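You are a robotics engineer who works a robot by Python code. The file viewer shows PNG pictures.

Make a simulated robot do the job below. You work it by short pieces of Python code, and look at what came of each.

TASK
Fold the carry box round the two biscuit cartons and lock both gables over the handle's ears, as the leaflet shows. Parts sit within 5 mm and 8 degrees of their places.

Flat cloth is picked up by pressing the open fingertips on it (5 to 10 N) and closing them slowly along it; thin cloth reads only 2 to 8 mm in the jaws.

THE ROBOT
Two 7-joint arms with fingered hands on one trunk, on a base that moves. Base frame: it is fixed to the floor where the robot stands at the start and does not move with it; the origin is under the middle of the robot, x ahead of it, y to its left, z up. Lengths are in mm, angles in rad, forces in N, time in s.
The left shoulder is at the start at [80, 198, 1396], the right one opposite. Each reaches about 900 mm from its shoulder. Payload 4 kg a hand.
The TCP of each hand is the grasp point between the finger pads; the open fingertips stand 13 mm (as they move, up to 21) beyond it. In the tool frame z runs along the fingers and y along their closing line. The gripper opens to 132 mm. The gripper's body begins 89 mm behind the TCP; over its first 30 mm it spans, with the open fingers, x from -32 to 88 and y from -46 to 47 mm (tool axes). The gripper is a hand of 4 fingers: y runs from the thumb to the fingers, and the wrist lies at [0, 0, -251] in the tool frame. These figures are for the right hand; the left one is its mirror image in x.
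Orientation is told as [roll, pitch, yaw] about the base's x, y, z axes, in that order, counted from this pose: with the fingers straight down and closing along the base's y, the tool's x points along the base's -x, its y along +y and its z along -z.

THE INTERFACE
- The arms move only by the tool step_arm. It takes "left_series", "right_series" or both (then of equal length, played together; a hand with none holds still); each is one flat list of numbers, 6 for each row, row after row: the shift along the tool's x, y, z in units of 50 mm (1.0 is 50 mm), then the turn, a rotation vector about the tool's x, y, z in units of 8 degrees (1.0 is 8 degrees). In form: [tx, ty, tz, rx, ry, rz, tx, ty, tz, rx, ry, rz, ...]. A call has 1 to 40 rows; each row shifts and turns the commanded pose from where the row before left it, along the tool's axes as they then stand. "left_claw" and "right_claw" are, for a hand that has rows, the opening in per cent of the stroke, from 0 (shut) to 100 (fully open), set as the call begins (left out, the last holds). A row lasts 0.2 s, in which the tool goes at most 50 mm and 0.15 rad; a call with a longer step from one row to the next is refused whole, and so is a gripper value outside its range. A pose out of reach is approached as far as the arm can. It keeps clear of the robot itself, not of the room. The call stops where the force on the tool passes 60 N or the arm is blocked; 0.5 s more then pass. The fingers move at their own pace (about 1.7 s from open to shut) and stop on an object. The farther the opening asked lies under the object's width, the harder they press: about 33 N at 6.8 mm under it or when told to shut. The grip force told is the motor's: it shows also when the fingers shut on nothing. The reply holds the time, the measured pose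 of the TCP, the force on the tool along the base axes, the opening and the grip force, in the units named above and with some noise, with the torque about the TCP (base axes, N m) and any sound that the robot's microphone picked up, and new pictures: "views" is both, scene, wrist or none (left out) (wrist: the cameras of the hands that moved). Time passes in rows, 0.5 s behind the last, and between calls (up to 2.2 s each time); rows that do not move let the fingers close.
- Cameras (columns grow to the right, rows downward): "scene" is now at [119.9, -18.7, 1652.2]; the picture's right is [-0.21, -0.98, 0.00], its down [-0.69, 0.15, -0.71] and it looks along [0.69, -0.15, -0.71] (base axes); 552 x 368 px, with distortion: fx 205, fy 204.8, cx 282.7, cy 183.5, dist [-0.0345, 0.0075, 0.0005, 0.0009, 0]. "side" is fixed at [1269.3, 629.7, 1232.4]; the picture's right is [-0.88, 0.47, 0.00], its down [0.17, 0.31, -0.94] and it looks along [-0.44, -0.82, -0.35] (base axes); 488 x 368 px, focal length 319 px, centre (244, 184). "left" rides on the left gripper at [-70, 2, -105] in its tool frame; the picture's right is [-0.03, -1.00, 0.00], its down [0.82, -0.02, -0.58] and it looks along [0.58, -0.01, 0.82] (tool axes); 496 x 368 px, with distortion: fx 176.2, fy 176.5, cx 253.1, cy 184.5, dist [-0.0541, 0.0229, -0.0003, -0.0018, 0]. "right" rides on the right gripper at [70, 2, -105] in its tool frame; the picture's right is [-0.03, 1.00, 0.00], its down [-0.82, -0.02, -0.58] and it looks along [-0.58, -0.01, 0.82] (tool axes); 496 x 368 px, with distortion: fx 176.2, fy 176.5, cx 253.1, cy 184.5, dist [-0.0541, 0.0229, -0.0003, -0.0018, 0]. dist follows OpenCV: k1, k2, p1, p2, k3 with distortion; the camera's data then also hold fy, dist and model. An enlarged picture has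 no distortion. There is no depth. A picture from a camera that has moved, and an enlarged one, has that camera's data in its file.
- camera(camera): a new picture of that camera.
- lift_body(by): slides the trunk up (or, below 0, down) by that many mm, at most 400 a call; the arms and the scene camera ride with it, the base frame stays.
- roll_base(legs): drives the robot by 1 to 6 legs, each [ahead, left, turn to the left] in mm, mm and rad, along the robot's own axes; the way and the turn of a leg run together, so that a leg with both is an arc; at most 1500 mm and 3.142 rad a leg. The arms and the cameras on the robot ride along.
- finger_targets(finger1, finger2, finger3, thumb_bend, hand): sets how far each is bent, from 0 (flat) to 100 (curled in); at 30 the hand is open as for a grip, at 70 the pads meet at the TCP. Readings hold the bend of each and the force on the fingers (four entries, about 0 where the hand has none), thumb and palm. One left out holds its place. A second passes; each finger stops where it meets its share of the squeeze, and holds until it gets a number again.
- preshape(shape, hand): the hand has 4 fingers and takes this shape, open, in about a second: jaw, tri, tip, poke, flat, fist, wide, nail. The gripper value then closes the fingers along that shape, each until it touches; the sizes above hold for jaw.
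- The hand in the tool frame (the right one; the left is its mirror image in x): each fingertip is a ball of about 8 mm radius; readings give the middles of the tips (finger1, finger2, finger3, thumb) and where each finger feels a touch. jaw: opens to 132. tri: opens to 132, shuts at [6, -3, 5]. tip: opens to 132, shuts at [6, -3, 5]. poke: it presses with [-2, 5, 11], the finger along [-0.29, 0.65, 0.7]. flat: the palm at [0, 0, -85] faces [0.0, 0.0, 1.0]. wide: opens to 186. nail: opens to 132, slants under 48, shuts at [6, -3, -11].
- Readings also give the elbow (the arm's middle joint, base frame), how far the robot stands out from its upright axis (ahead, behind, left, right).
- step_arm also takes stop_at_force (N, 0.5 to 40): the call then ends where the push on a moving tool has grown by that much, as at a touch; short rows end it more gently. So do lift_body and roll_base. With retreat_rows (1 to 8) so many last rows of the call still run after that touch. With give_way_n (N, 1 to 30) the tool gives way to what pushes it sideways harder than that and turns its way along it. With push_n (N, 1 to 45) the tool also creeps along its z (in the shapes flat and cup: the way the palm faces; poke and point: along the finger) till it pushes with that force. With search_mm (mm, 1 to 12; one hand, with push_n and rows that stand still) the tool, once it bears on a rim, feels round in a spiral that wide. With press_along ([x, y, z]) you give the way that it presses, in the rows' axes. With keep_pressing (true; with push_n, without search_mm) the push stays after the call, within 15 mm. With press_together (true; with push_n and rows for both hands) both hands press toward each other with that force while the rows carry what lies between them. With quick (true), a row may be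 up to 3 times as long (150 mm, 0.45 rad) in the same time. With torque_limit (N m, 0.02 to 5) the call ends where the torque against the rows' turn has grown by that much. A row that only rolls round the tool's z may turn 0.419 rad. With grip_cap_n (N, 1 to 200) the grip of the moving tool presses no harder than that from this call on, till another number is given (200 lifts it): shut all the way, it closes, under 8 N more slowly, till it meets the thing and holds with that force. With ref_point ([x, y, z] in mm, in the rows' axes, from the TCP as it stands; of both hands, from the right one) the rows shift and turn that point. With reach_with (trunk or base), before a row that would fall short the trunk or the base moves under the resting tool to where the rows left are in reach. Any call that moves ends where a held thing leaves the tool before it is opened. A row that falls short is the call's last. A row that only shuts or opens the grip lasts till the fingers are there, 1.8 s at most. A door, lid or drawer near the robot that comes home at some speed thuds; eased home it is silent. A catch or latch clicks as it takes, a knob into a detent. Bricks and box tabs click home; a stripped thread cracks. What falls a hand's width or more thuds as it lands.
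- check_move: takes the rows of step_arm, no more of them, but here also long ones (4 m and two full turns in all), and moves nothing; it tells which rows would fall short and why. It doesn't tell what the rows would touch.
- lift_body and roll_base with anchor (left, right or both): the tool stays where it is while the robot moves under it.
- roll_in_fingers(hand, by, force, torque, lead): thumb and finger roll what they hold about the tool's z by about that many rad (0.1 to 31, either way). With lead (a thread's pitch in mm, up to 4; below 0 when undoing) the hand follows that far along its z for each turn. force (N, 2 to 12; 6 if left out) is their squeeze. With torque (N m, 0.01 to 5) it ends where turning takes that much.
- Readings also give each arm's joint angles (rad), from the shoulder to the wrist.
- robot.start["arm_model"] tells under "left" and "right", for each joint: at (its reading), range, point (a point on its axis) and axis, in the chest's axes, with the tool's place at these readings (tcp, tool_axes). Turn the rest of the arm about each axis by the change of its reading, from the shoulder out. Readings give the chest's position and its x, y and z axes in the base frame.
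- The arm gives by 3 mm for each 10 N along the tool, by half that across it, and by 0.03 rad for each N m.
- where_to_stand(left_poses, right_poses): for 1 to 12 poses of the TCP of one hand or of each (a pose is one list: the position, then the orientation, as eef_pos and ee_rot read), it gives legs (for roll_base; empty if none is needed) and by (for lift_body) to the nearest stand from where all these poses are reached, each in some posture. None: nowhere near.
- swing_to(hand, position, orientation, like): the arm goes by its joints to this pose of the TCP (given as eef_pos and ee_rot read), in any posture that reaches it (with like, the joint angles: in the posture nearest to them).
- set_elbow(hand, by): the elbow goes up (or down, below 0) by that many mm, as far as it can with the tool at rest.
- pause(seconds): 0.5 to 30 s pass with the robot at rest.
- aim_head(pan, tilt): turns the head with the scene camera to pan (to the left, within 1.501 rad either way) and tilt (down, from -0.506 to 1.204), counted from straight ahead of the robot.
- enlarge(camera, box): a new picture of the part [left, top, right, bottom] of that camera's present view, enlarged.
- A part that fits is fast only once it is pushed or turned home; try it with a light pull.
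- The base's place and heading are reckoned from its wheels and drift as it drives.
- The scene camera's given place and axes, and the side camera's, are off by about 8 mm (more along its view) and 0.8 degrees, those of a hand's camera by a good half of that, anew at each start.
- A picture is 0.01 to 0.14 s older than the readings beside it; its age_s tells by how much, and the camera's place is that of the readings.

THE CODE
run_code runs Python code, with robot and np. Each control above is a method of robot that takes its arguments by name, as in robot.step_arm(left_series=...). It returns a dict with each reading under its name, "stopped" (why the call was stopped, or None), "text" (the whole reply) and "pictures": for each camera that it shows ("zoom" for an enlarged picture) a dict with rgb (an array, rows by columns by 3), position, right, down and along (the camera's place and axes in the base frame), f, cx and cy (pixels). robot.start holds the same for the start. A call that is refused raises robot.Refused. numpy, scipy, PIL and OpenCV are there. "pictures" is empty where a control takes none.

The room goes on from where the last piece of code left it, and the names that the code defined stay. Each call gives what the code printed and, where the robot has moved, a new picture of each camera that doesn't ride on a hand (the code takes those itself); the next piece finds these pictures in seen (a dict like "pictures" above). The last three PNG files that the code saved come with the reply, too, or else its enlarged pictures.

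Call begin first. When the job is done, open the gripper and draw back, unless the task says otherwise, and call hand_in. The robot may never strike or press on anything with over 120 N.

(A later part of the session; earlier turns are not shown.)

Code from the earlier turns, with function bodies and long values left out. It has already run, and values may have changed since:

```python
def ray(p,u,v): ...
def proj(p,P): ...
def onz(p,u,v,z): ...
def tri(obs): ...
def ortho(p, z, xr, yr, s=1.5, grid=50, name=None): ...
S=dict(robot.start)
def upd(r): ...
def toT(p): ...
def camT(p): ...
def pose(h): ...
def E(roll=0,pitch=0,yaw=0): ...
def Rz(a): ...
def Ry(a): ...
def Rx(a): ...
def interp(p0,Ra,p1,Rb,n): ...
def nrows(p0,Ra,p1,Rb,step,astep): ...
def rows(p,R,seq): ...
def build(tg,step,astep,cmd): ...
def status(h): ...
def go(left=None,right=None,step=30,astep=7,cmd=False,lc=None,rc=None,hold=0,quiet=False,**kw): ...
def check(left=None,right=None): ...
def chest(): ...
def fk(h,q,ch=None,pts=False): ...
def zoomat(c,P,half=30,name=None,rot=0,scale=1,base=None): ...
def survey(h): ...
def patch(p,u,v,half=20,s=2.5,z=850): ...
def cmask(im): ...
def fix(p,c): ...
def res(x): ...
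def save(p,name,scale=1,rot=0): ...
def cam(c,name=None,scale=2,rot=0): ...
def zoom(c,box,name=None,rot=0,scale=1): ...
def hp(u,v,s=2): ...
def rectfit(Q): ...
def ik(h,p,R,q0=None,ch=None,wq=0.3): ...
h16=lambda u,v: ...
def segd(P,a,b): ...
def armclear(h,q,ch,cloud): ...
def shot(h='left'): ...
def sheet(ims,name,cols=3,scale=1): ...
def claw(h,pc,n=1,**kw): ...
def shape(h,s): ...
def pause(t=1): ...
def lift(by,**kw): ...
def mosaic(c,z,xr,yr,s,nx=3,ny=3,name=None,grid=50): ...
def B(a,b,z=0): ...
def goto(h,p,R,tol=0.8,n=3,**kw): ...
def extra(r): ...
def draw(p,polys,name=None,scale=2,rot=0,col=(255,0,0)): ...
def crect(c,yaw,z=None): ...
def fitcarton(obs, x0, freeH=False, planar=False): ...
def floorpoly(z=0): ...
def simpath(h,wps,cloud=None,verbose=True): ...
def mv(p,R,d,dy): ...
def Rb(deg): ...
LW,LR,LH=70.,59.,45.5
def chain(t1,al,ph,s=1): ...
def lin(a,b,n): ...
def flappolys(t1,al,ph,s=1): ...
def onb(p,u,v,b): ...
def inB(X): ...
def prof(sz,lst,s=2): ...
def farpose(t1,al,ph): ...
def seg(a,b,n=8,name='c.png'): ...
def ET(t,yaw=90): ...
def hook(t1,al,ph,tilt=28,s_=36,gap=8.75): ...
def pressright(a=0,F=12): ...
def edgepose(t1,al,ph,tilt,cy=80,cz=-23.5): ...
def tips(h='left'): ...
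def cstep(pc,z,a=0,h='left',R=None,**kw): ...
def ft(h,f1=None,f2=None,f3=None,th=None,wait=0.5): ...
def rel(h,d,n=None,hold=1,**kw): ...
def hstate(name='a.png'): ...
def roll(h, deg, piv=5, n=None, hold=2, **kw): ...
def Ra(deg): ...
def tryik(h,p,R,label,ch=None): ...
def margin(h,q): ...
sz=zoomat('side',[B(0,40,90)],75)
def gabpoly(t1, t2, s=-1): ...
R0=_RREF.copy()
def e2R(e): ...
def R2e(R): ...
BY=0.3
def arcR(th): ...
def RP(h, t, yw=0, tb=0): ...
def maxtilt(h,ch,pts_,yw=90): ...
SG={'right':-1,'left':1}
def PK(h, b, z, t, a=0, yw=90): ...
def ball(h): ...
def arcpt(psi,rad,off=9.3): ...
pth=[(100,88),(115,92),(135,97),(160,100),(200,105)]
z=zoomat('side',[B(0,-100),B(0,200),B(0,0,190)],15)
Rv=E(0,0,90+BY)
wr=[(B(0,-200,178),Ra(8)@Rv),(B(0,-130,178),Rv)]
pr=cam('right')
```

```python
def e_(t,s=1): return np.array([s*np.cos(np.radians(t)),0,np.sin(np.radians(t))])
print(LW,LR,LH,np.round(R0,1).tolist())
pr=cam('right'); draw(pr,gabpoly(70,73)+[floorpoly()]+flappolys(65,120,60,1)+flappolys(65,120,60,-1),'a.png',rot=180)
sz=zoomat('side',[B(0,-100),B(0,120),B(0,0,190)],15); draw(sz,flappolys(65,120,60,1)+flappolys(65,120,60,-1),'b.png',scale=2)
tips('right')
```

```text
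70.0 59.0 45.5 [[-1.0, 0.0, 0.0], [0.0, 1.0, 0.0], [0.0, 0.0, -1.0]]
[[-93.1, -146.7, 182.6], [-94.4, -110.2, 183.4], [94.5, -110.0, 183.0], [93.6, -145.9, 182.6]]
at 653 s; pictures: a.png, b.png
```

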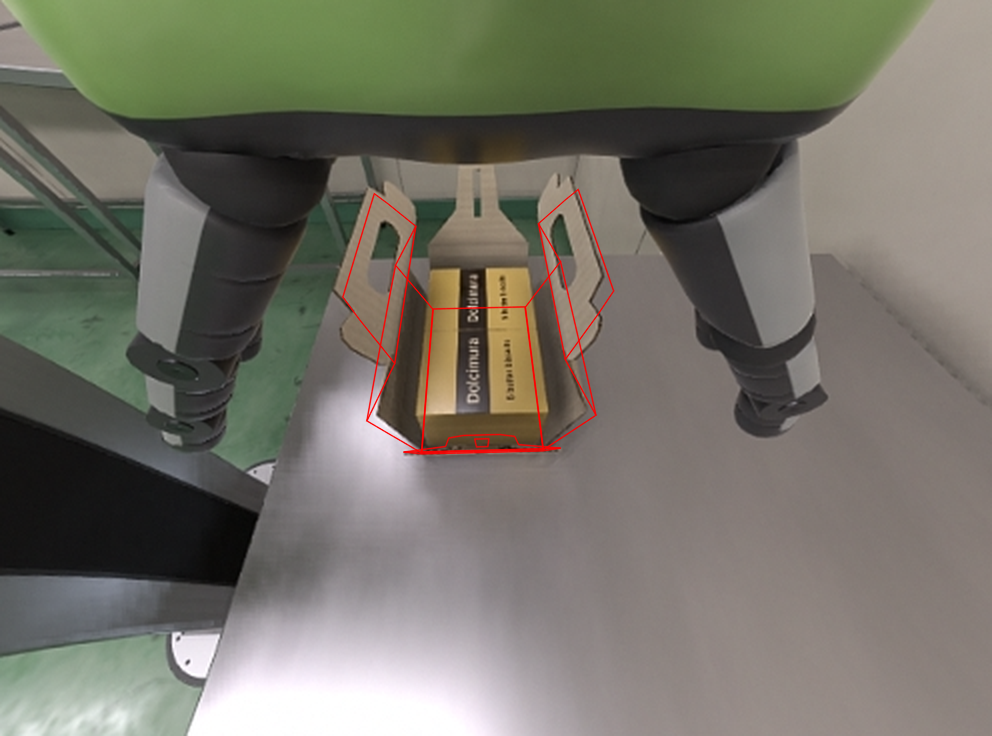

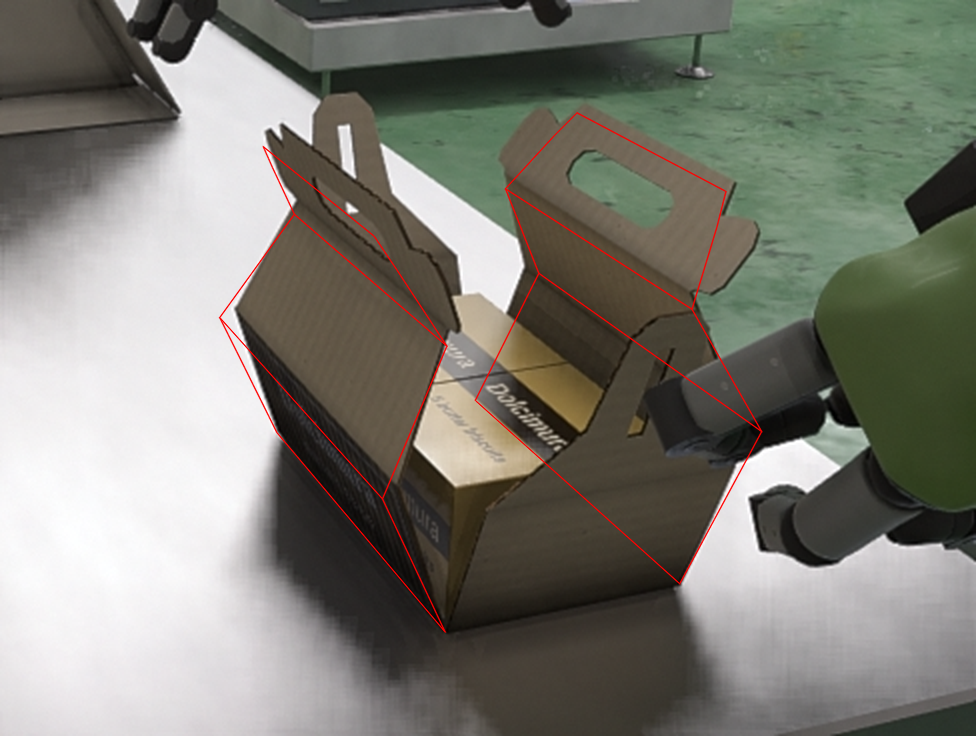

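```python
HB=-58
def look2(extra_=[],nm=('a.png','b.png')):
    pr=cam('right'); draw(pr,[floorpoly()]+extra_,nm[0],rot=180)
    sz=zoomat('side',[B(0,-100),B(0,120),B(0,0,190)],12); draw(sz,[floorpoly()]+extra_,nm[1],scale=2)
    return pr,sz
r=go(right=[(B(0,HB,176),Rv),(B(0,HB,150),Rv)],step=12)
goto('right',B(0,HB,133),Rv,step=6)
ft('right',22,22,22,21); ft('right',32,32,32,31)
pr,sz=look2()
```

```text
right: p=[ 820.7  203.8 1002.2] rpy=[ 0.1  0.1 90.4] F=[-0.8 -0.3 -0.4] w=173.6 g=0.0 ff=[0.0, 0.1, 0.1, 0.0, 0.0, 0.0] q=[-0.55 -0.21  1.43  0.79  1.99  2.7  -0.61]
right: p=[820.  203.  985.1] rpy=[-0.1  0.1 90.1] F=[ 1.6 -0.1 -0.5] w=173.6 g=0.4 ff=[0.0, 0.1, 0.1, 0.0, 0.0, 0.0] q=[-0.55 -0.22  1.38  0.83  2.07  2.61 -0.52]
right: p=[820.2 202.9 985.1] rpy=[-0.1  0.1 90.1] F=[0.  0.5 0. ] w=150.7 g=0.9 ff=[0.0, 0.0, 0.3, 0.1, 0.0, 0.0] q=[-0.55 -0.22  1.38  0.83  2.07  2.61 -0.52]
[22.0, 22.0, 21.0, 15.0]
[[-81.8, -76.2, 133.0], [-81.0, -40.4, 132.5], [82.7, -40.9, 132.6], [83.2, -76.5, 133.3]]
right: p=[820.1 202.9 985.1] rpy=[-0.1  0.1 90.1] F=[ 0.1  0.4 -0.3] w=128.2 g=0.2 ff=[0.0, 0.2, 0.2, 0.1, 0.0, 0.1] q=[-0.55 -0.22  1.38  0.83  2.07  2.61 -0.52]
[32.0, 32.0, 32.0, 31.0]
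[[-71.2, -75.8, 127.6], [-70.9, -40.1, 128.6], [71.0, -41.0, 128.6], [72.5, -76.8, 128.7]]
at 661 s; pictures: scene, side, a.png, b.png
```

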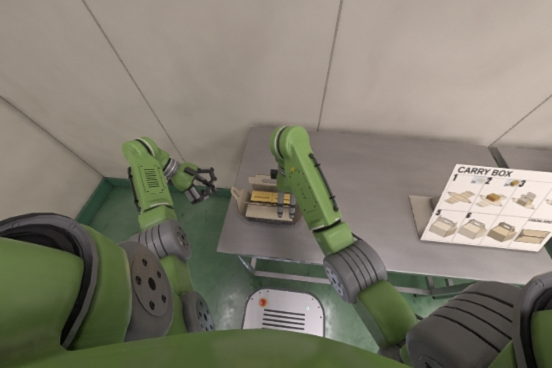

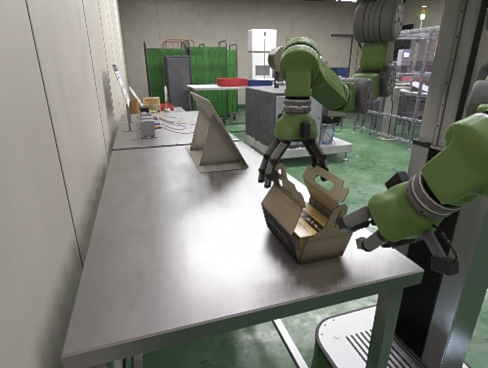

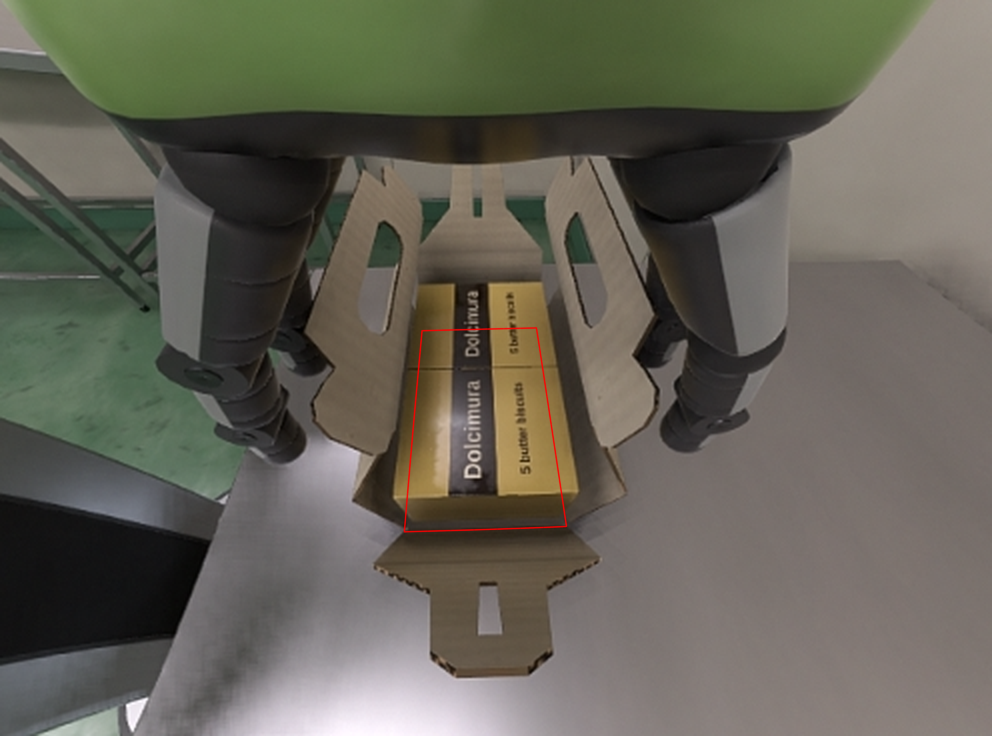

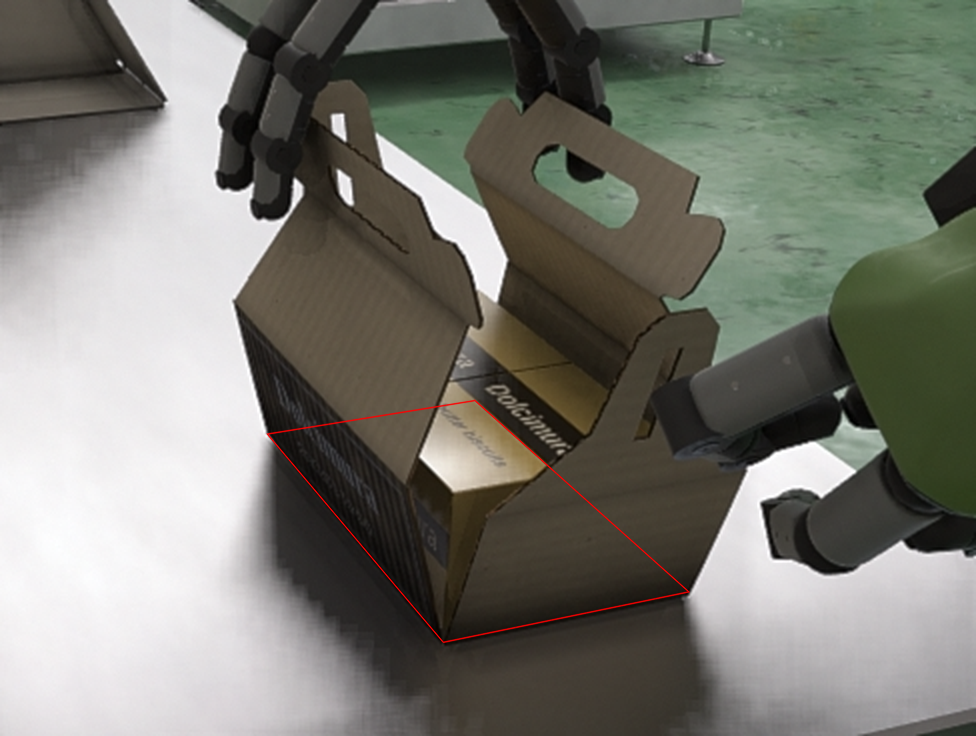

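```python
ft('right',41,41,41,40); ft('right',49,49,49,48)
goto('right',B(0,HB,130),Rv,step=3)
ft('right',55,55,55,53.5)
pr,sz=look2()
```

```text
right: p=[820.2 202.9 985. ] rpy=[-0.1  0.1 90.1] F=[-0.7 -0.3 -0.8] w=98.8 g=0.2 ff=[0.0, 0.2, 0.1, 0.0, 0.0, 0.0] q=[-0.55 -0.22  1.38  0.83  2.07  2.61 -0.52]
[41.0, 41.0, 41.0, 40.0]
[[-55.9, -76.8, 127.9], [-56.8, -40.8, 128.1], [56.7, -41.3, 128.3], [58.5, -77.0, 128.1]]
right: p=[820.2 202.9 985. ] rpy=[-0.1  0.1 90.1] F=[ 1.1  0.2 -0.6] w=72.9 g=0.1 ff=[0.1, 0.2, 0.1, 0.0, 0.1, 0.0] q=[-0.55 -0.22  1.38  0.83  2.07  2.61 -0.52]
[49.0, 49.0, 49.0, 48.0]
[[-43.0, -76.5, 127.0], [-43.0, -40.3, 128.4], [43.4, -39.7, 128.7], [45.7, -76.8, 128.4]]
right: p=[820.8 204.1 982. ] rpy=[ 0.1  0.1 90.4] F=[-0.1 -0.7 -0.5] w=72.3 g=0.5 ff=[0.0, 0.1, 0.1, 0.0, 0.1, 0.0] q=[-0.55 -0.22  1.36  0.83  2.07  2.6  -0.52]
right: p=[820.8 204.1 982.1] rpy=[ 0.1  0.1 90.4] F=[-0.3  0.5  0. ] w=55.1 g=0.1 ff=[0.1, 0.1, 0.2, 0.0, 0.1, 0.0] q=[-0.55 -0.22  1.36  0.83  2.07  2.6  -0.52]
[54.0, 55.0, 55.0, 53.0]
[[-33.2, -75.6, 124.4], [-33.5, -39.6, 125.3], [33.2, -39.4, 124.5], [37.8, -75.1, 124.8]]
at 669 s; pictures: scene, side, a.png, b.png
```

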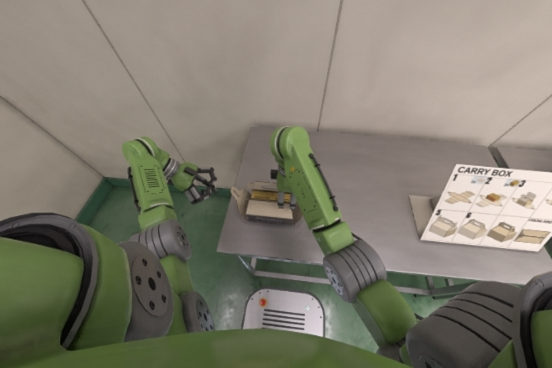

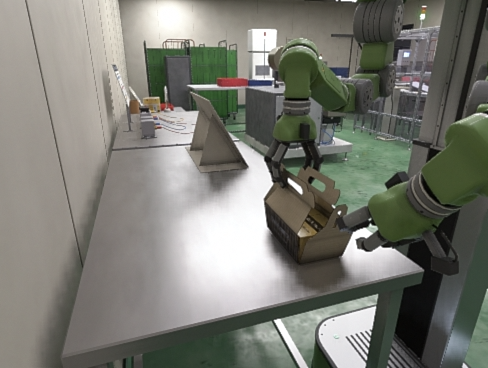

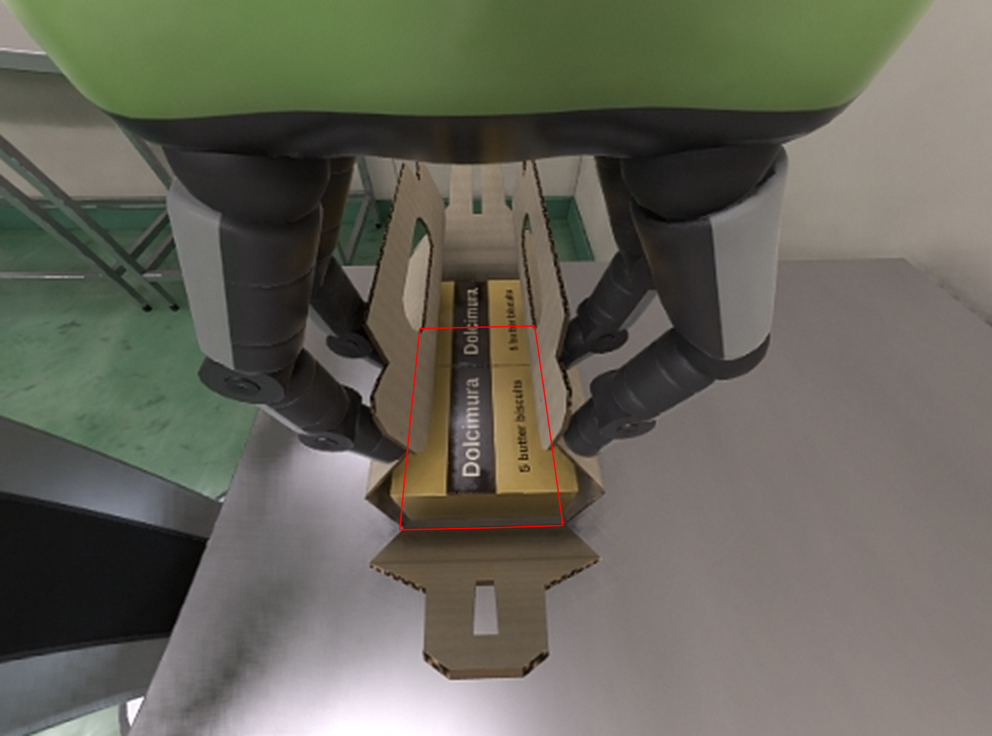

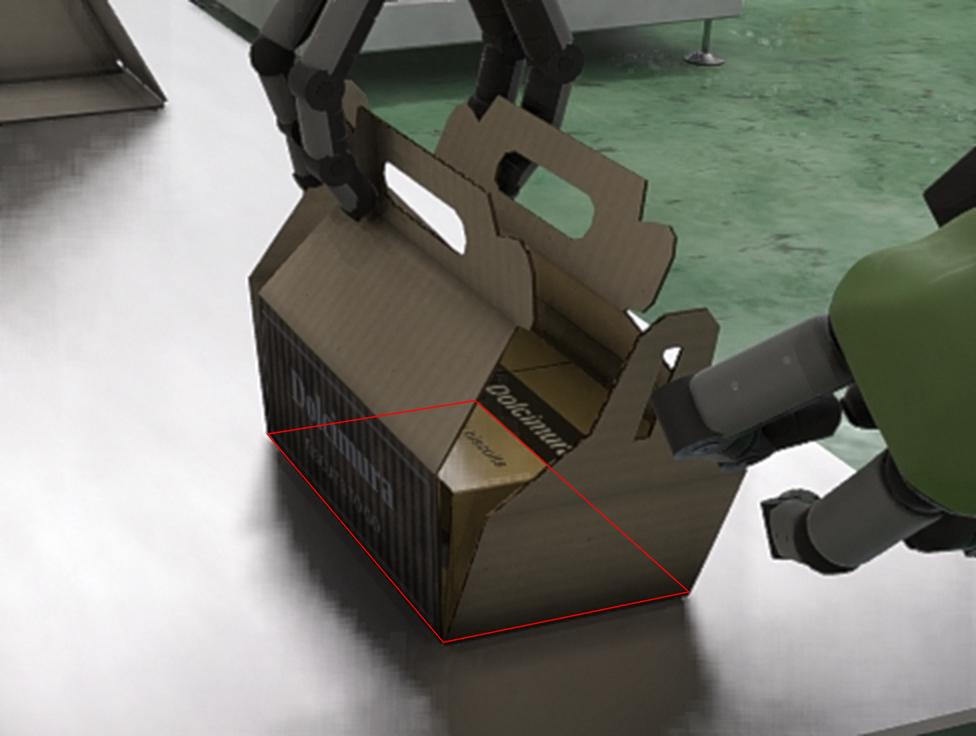

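```python
goto('right',B(0,HB,125),Rv,step=3)
ft('right',60,60,60,59)
goto('right',B(0,HB,120),Rv,step=3)
ft('right',64,64,64,63.5)
pr,sz=look2()
```

```text
right: p=[820.4 202.  975.7] rpy=[-0.2  0.2 90.3] F=[-0.4 -0.7  0.5] w=55.1 g=0.2 ff=[0.1, 0.0, 0.2, 0.0, 0.1, 0.1] q=[-0.55 -0.22  1.34  0.86  2.09  2.58 -0.5 ]
right: p=[820.5 201.9 975.7] rpy=[-0.2  0.2 90.2] F=[-0.3  0.1 -0.5] w=35.6 g=0.1 ff=[0.1, 0.1, 0.4, 0.0, 0.0, 0.0] q=[-0.55 -0.22  1.34  0.86  2.09  2.58 -0.5 ]
[60.0, 60.0, 59.0, 59.0]
[[-22.7, -77.6, 119.4], [-24.0, -41.5, 118.9], [26.4, -41.9, 119.7], [26.2, -78.8, 120.0]]
right: p=[817.1 203.1 972.2] rpy=[ 0.3 -0.1 90.2] F=[-0.4  0.4  0.7] w=35.6 g=0.2 ff=[0.0, 0.5, 0.5, 0.0, 0.0, 0.0] q=[-0.55 -0.22  1.32  0.86  2.1   2.58 -0.49]
right: p=[817.3 203.  972.2] rpy=[ 0.3 -0.1 90.2] F=[-0.2  0.3 -0.1] w=22.8 g=0.7 ff=[0.3, 0.0, 0.4, 0.0, 0.0, 0.0] q=[-0.55 -0.22  1.32  0.86  2.1   2.58 -0.49]
[64.0, 63.0, 63.0, 63.0]
[[-20.3, -76.6, 115.6], [-21.9, -40.2, 115.7], [16.2, -40.9, 115.9], [17.2, -76.1, 114.1]]
at 679 s; pictures: scene, side, a.png, b.png
```

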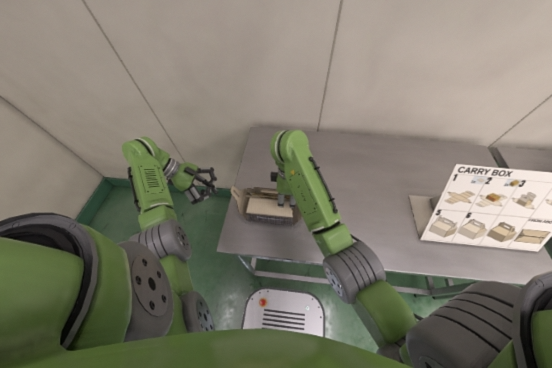

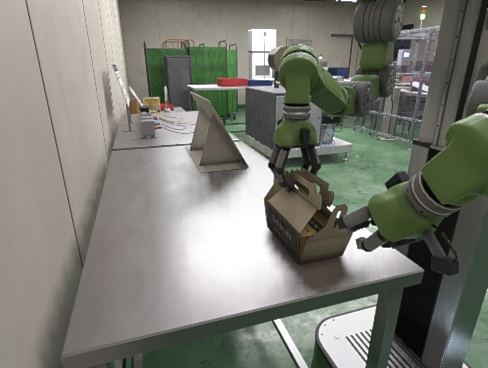

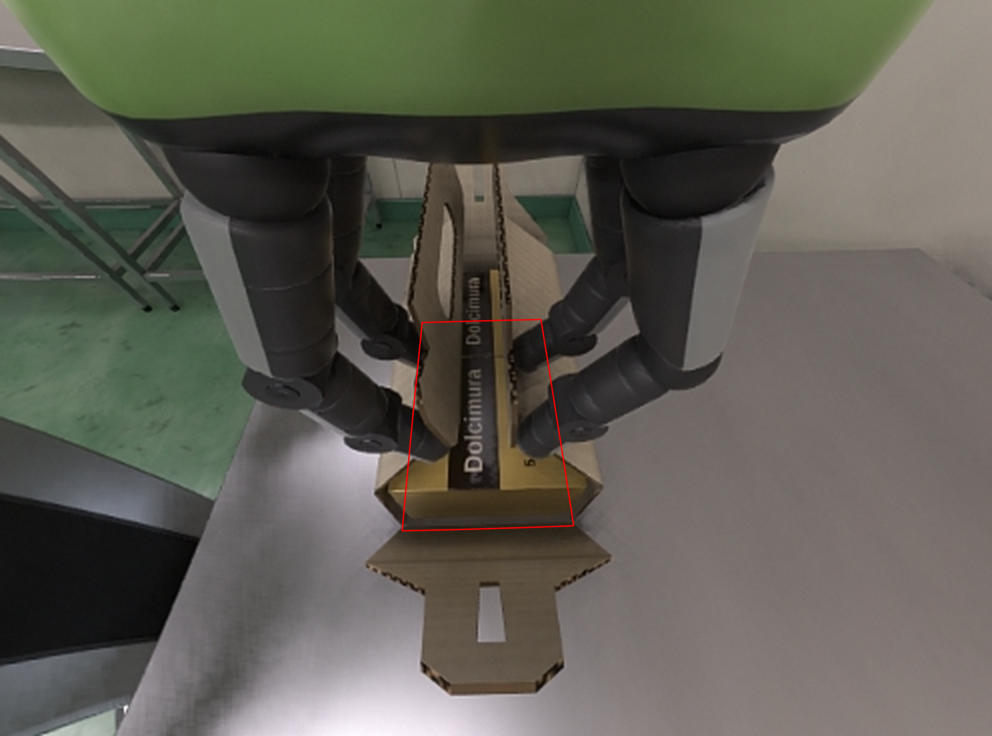

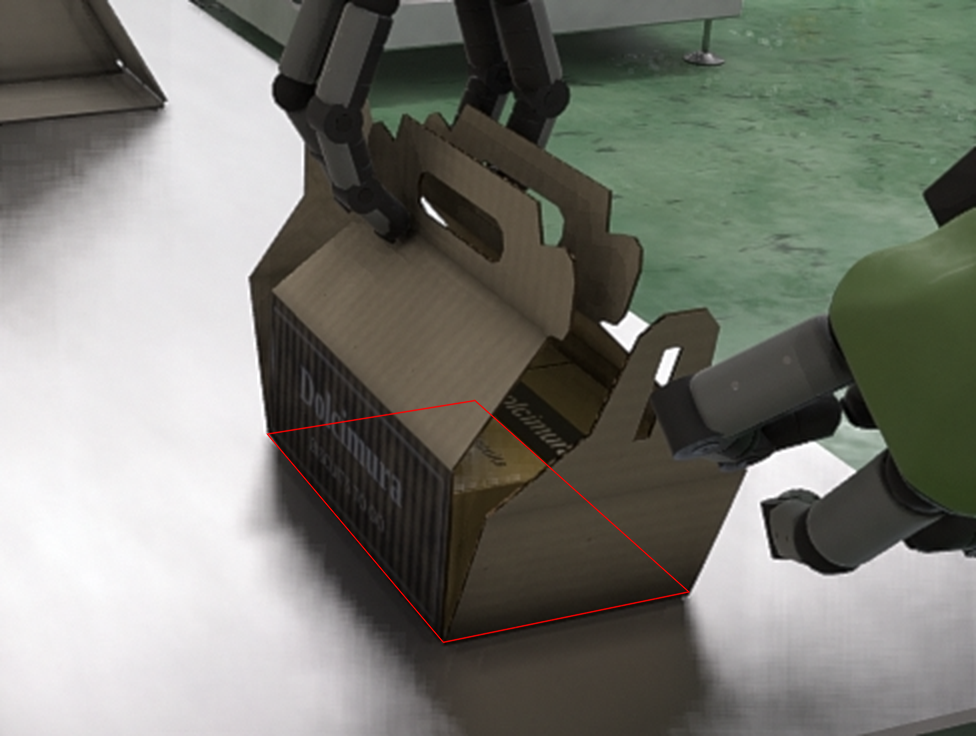

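```python
r=rel('right',[2,0,-3]); status('right')
ft('right',67,67,67,66.5)
r=rel('right',[0,0,-2]); status('right')
ft('right',69,69,69,69)
pr,sz=look2()
```

```text
STOP: stopped in row 3 (right hand): the held thing left the tool; the commanded pose is now the measured one
right: p=[821.  204.1 968.2] rpy=[ 0.3 -0.1 90.2] F=[-0.  -0.4  0.5] w=22.5 g=0.3 ff=[0.1, 0.3, 0.5, 0.0, 0.1, 0.0] q=[-0.55 -0.2   1.3   0.86  2.11  2.57 -0.49]
right: p=[820.8 204.1 968.3] rpy=[ 0.3 -0.1 90.2] F=[-0.4 -0.3  0.4] w=13.2 g=0.2 ff=[0.0, 0.7, 0.0, 0.0, 0.3, 0.0] q=[-0.55 -0.2   1.3   0.86  2.11  2.57 -0.49]
[66.0, 67.0, 68.0, 66.0]
[[-12.9, -75.6, 112.2], [-12.5, -39.6, 111.1], [15.5, -40.0, 115.8], [15.3, -75.0, 111.2]]
right: p=[821.7 203.  967.3] rpy=[ 0.3 -0.1 90.2] F=[-0.4  0.4  0.9] w=13.2 g=0.7 ff=[0.4, 0.0, 0.6, 0.1, 0.1, 0.0] q=[-0.55 -0.2   1.3   0.86  2.11  2.56 -0.48]
right: p=[821.6 203.  967.3] rpy=[ 0.3 -0.2 90.1] F=[1.1 0.5 1. ] w=3.4 g=3.7 ff=[3.1, 0.4, 4.4, 0.1, 0.1, 0.1] q=[-0.55 -0.21  1.3   0.87  2.12  2.56 -0.48]
[70.0, 69.0, 69.0, 69.0]
[[-7.5, -76.5, 109.2], [-7.7, -40.8, 111.1], [9.5, -40.3, 109.3], [10.5, -75.7, 111.0]]
at 685 s; pictures: scene, side, a.png, b.png
```

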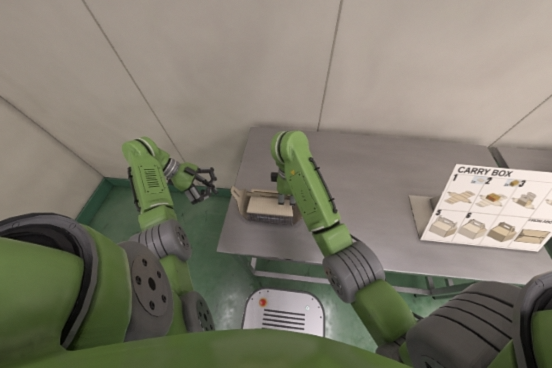

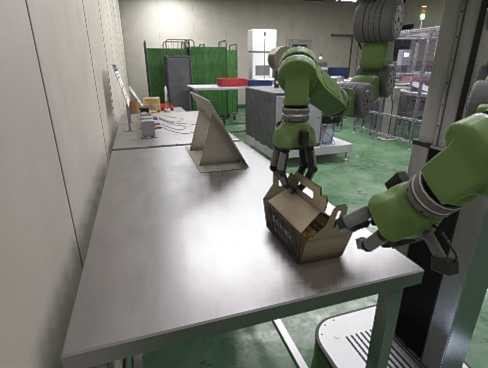

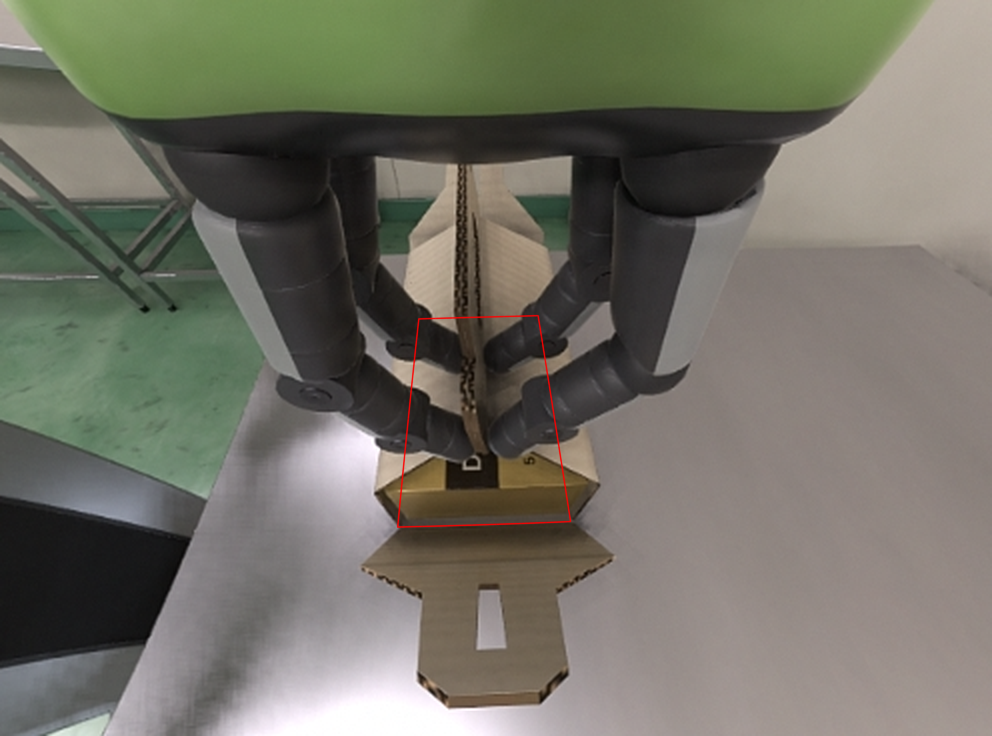

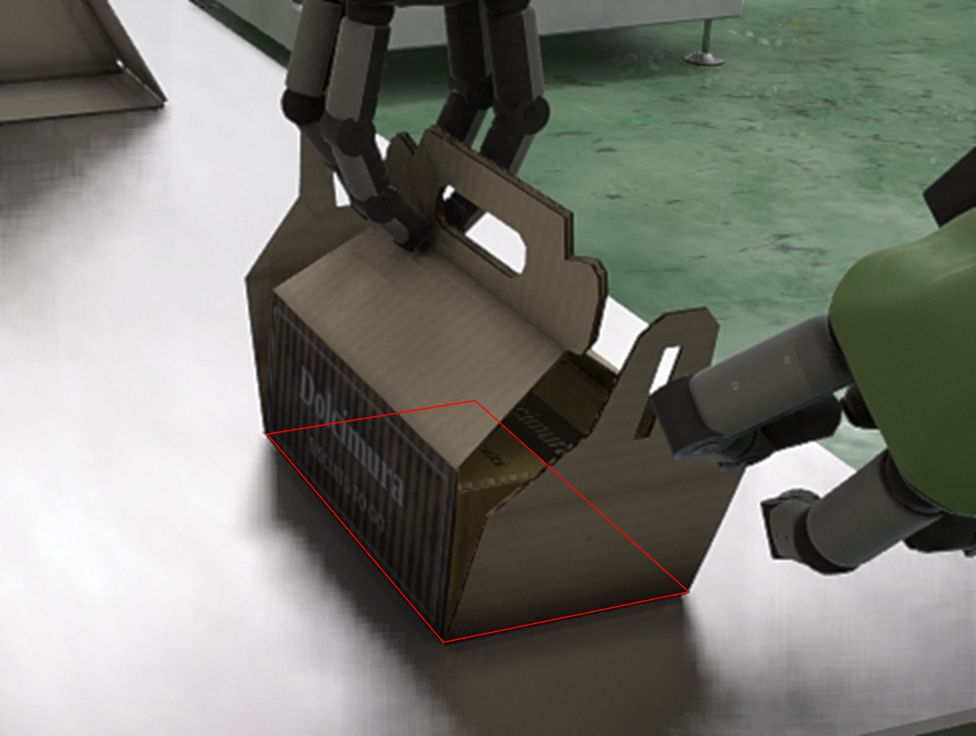

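```python
ft('right',70,70,70,70,wait=1)
def handlepoly(zr=100.5,lean=0,a0=0):
    o=[(71.7,0),(80,2),(83.5,8),(83.5,28),(80,34),(75,35.7),(59.6,31.8),(54,45.5)]
    f=lambda b,s_: B(a0+s_*np.sin(np.radians(lean)),b,zr+s_*np.cos(np.radians(lean)))
    return [[f(b,s_) for b,s_ in o]+[f(-b,s_) for b,s_ in o[::-1]]+[f(*o[0])]]
zr_=zoom('right',[140,10,380,320]); draw(zr_,handlepoly()+gabpoly(70,73)+gabpoly(70,73,1),'a.png',scale=2.5,rot=180)
print(zr_['rgb'].shape, inB(zr_['position']))
```

```text
right: p=[821.6 203.  967.3] rpy=[ 0.3  0.  90.2] F=[-0.2 -0.7  1.6] w=2.1 g=5.3 ff=[3.0, 2.4, 2.1, 0.0, 3.3, 0.1] q=[-0.55 -0.2   1.3   0.86  2.11  2.56 -0.48]
[69.0, 70.0, 69.0, 70.0]
[[-8.1, -76.2, 109.0], [-7.4, -40.1, 111.0], [9.5, -39.7, 109.3], [9.0, -76.5, 110.2]]
(369, 496, 3) [   0.92 -127.47  225.92]
at 687 s; pictures: scene, side, a.png
```

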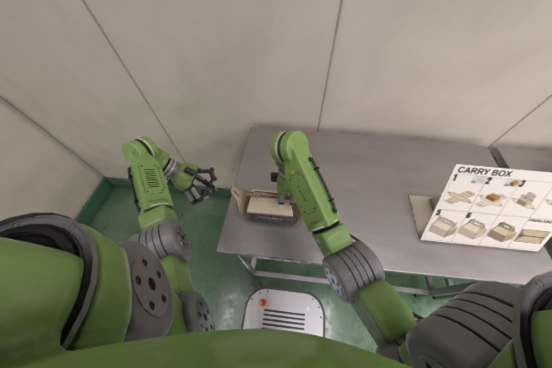

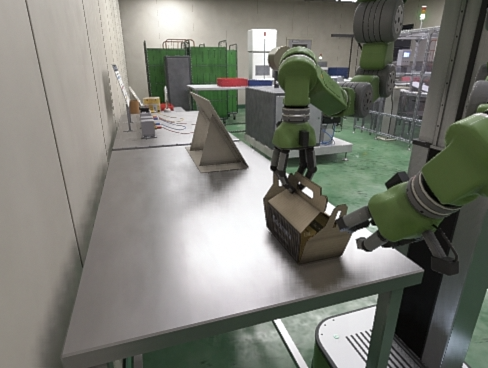

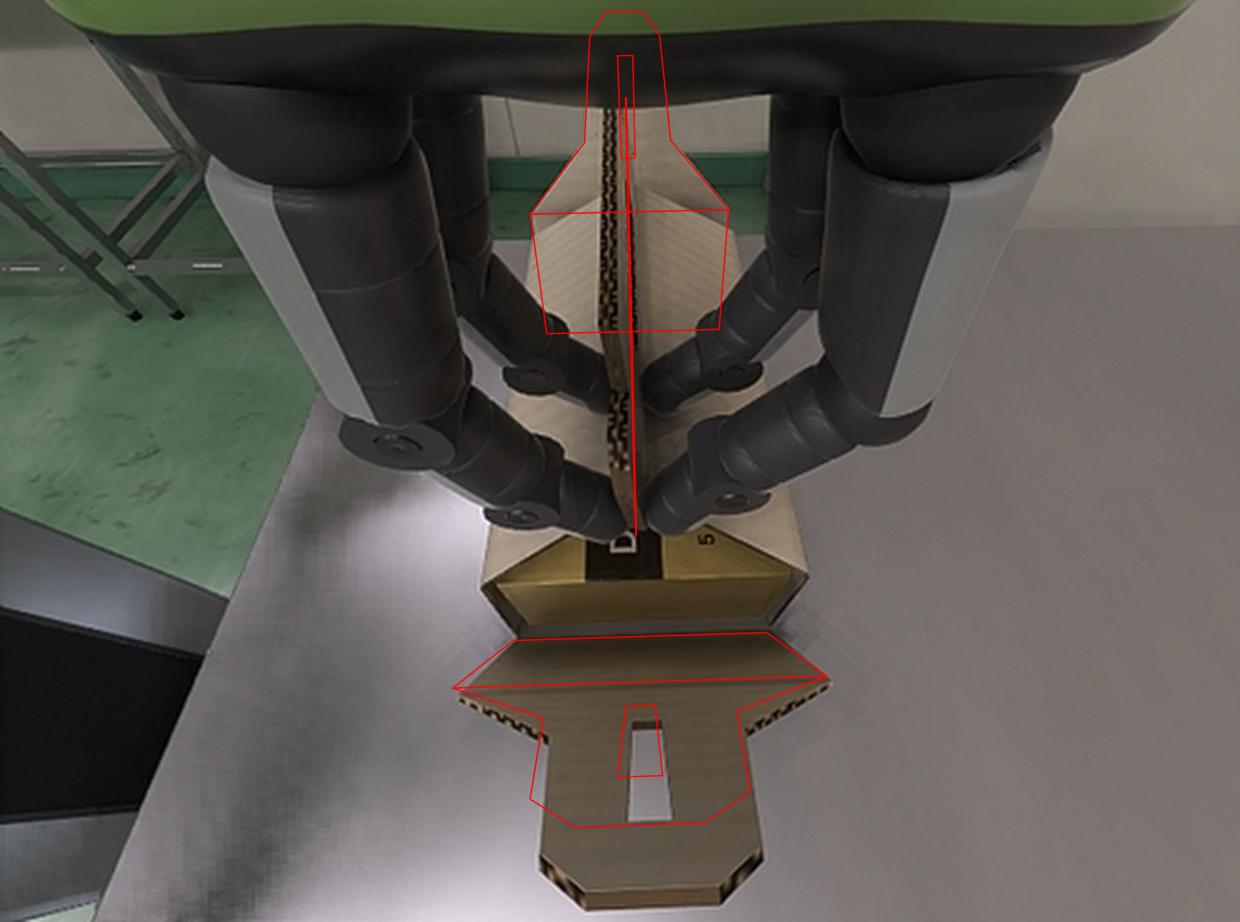

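```python
roll('right',5)
shape('left','jaw'); pause(1.0)
claw('left',15,n=8); status('left'); print(np.array(S['left_fingertips']).round(1)); tips('left')
zr_=zoom('right',[140,10,380,320]); draw(zr_,handlepoly()+gabpoly(67,69)+gabpoly(68,70,1),'a.png',scale=2.5,rot=180)
pl=cam('left'); zl_=zoomat('left',[B(0,85,0),B(0,85,150),B(0,150,150)],10,base=pl); draw(zl_,handlepoly()+gabpoly(68,70,1),'b.png',scale=2.5,rot=180)
```

```text
right: p=[822.1 202.8 967.4] rpy=[ 5.3  0.1 90.3] F=[-1.2  0.3  0.9] w=2.1 g=4.9 ff=[2.7, 2.4, 0.9, 0.1, 3.5, 0.1] q=[-0.52 -0.13  1.31  0.73  2.1   2.63 -0.56]
left: p=[820.1 466.4 962.6] rpy=[-0.  40.3 90.1] F=[ 0.2 -0.4 -0.7] w=20.8 g=0.0 ff=[0.0, 0.0, 0.1, 0.0, 0.0, 0.0] q=[ 0.61 -0.21  1.42  0.46  2.56  2.77 -1.64]
[[-18.2  17.4   4.1]
 [ 17.7  18.6   4.6]
 [ 18.  -18.2   4.9]
 [-17.6 -18.4   5. ]]
[[-16.0, 216.1, 96.2], [-17.3, 188.5, 119.1], [19.5, 187.9, 119.0], [19.8, 215.0, 95.9]]
at 694 s; pictures: scene, side, a.png, b.png
```

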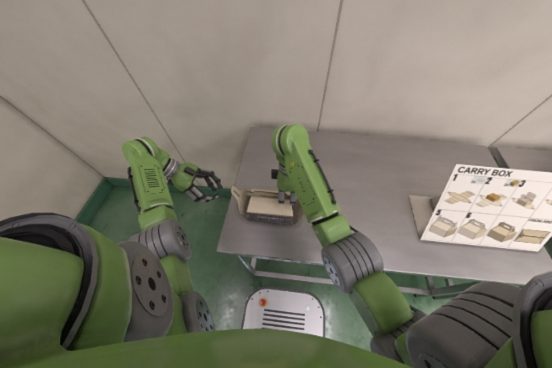

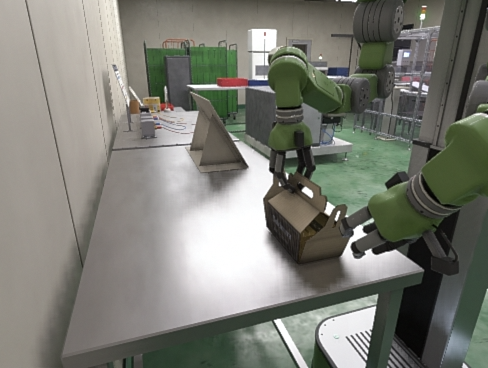

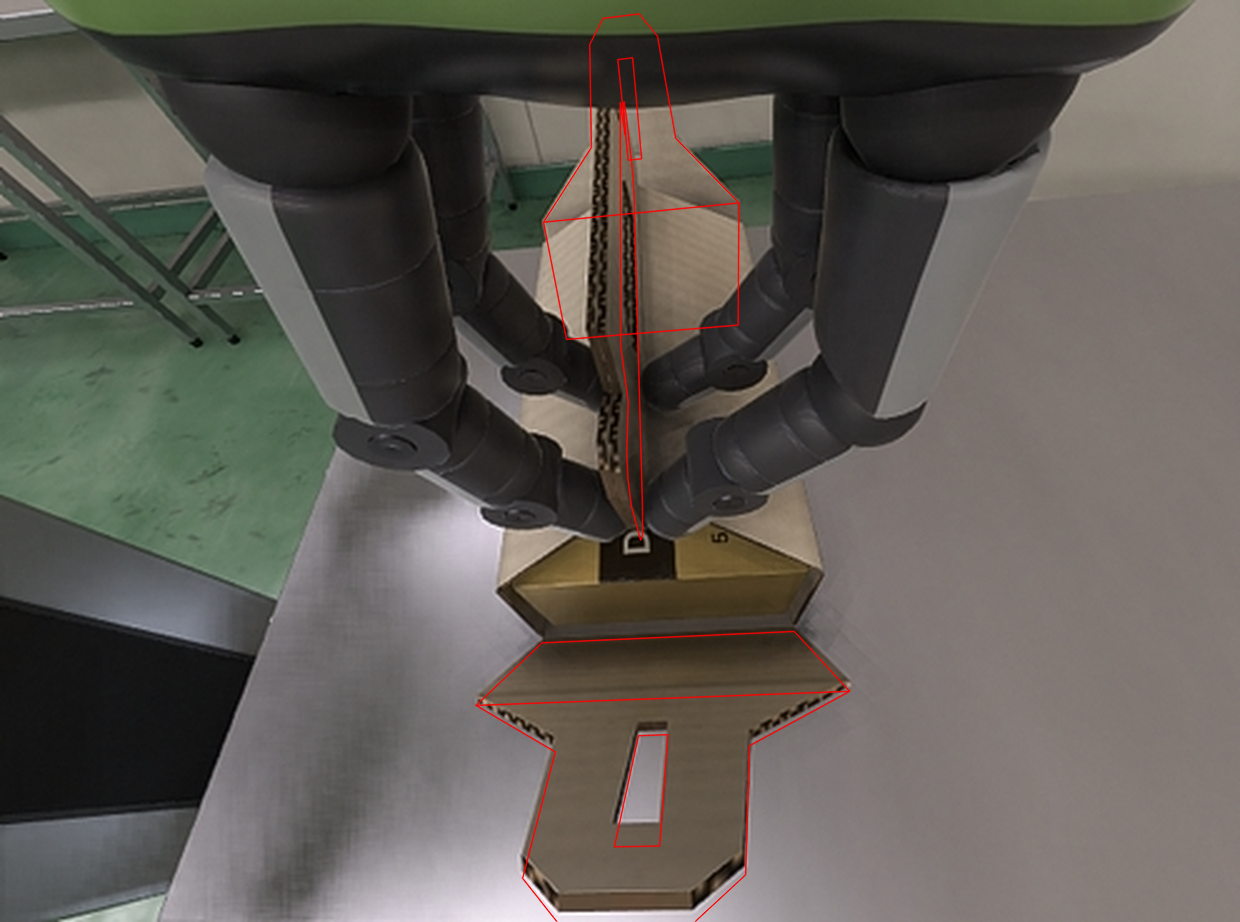

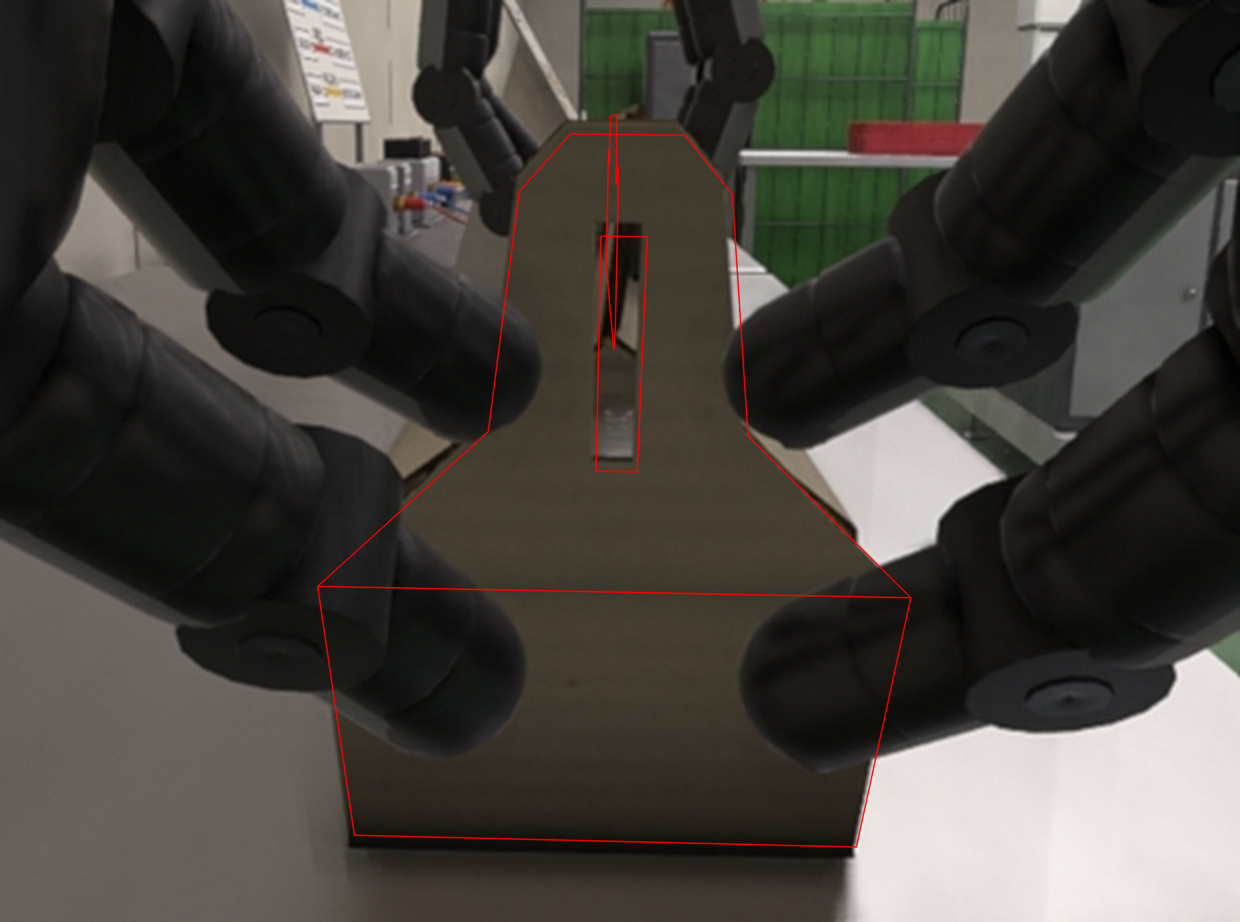

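```python
def PJ(h,b,z,t,a=0):
    # TCP pose that puts the middle between the two inner jaw tips at (a, s*b, z)
    Q=RP(h,t,90); return (B(a,SG[h]*b,z)-Q@np.array([18.*SG[h],0,4.8]),Q)
def inner(h):
    p,Q=pose(h); t=np.array(S[h+'_fingertips']); return inB(p+Q@((t[1]+t[2])/2))
r=go(left=[PJ('left',160,95,40,a=1),PJ('left',135,85,40,a=1)],step=8,hold=1); print(inner('left'))
roll('right',6)
def lookL(t1,t2,nm='b.png',zr=100.5):
    pl=cam('left'); zl_=zoomat('left',[B(0,85,60),B(0,85,160),B(0,110,160)],6,base=pl); draw(zl_,handlepoly(zr)+gabpoly(t1,t2,1),nm,scale=2.5,rot=180); print('camL',inB(zl_['position']).round(1)); return zl_
zr_=zoom('right',[140,10,380,320]); draw(zr_,handlepoly()+gabpoly(67,69)+gabpoly(68,70,1),'a.png',scale=2.5,rot=180)
zl_=lookL(69,71)
```

```text
left: p=[819.5 414.4 930.4] rpy=[ 0.3 39.9 90.2] F=[-0.2 -0.2 -1.1] w=20.8 g=0.1 ff=[0.1, 0.0, 0.1, 0.0, 0.0, 0.0] q=[ 0.5  -0.32  1.28  0.73  2.72  2.62 -1.4 ]
[  0.23 136.2   86.7 ]
right: p=[822.1 203.2 967.8] rpy=[11.3  0.1 90.4] F=[-0.   0.7  0.9] w=3.2 g=2.0 ff=[1.2, 0.8, 1.1, 0.0, 1.5, 0.1] q=[-0.5  -0.03  1.32  0.54  2.14  2.65 -0.58]
camL [  4.2 273.9 113.6]
at 698 s; pictures: scene, side, a.png, b.png
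```

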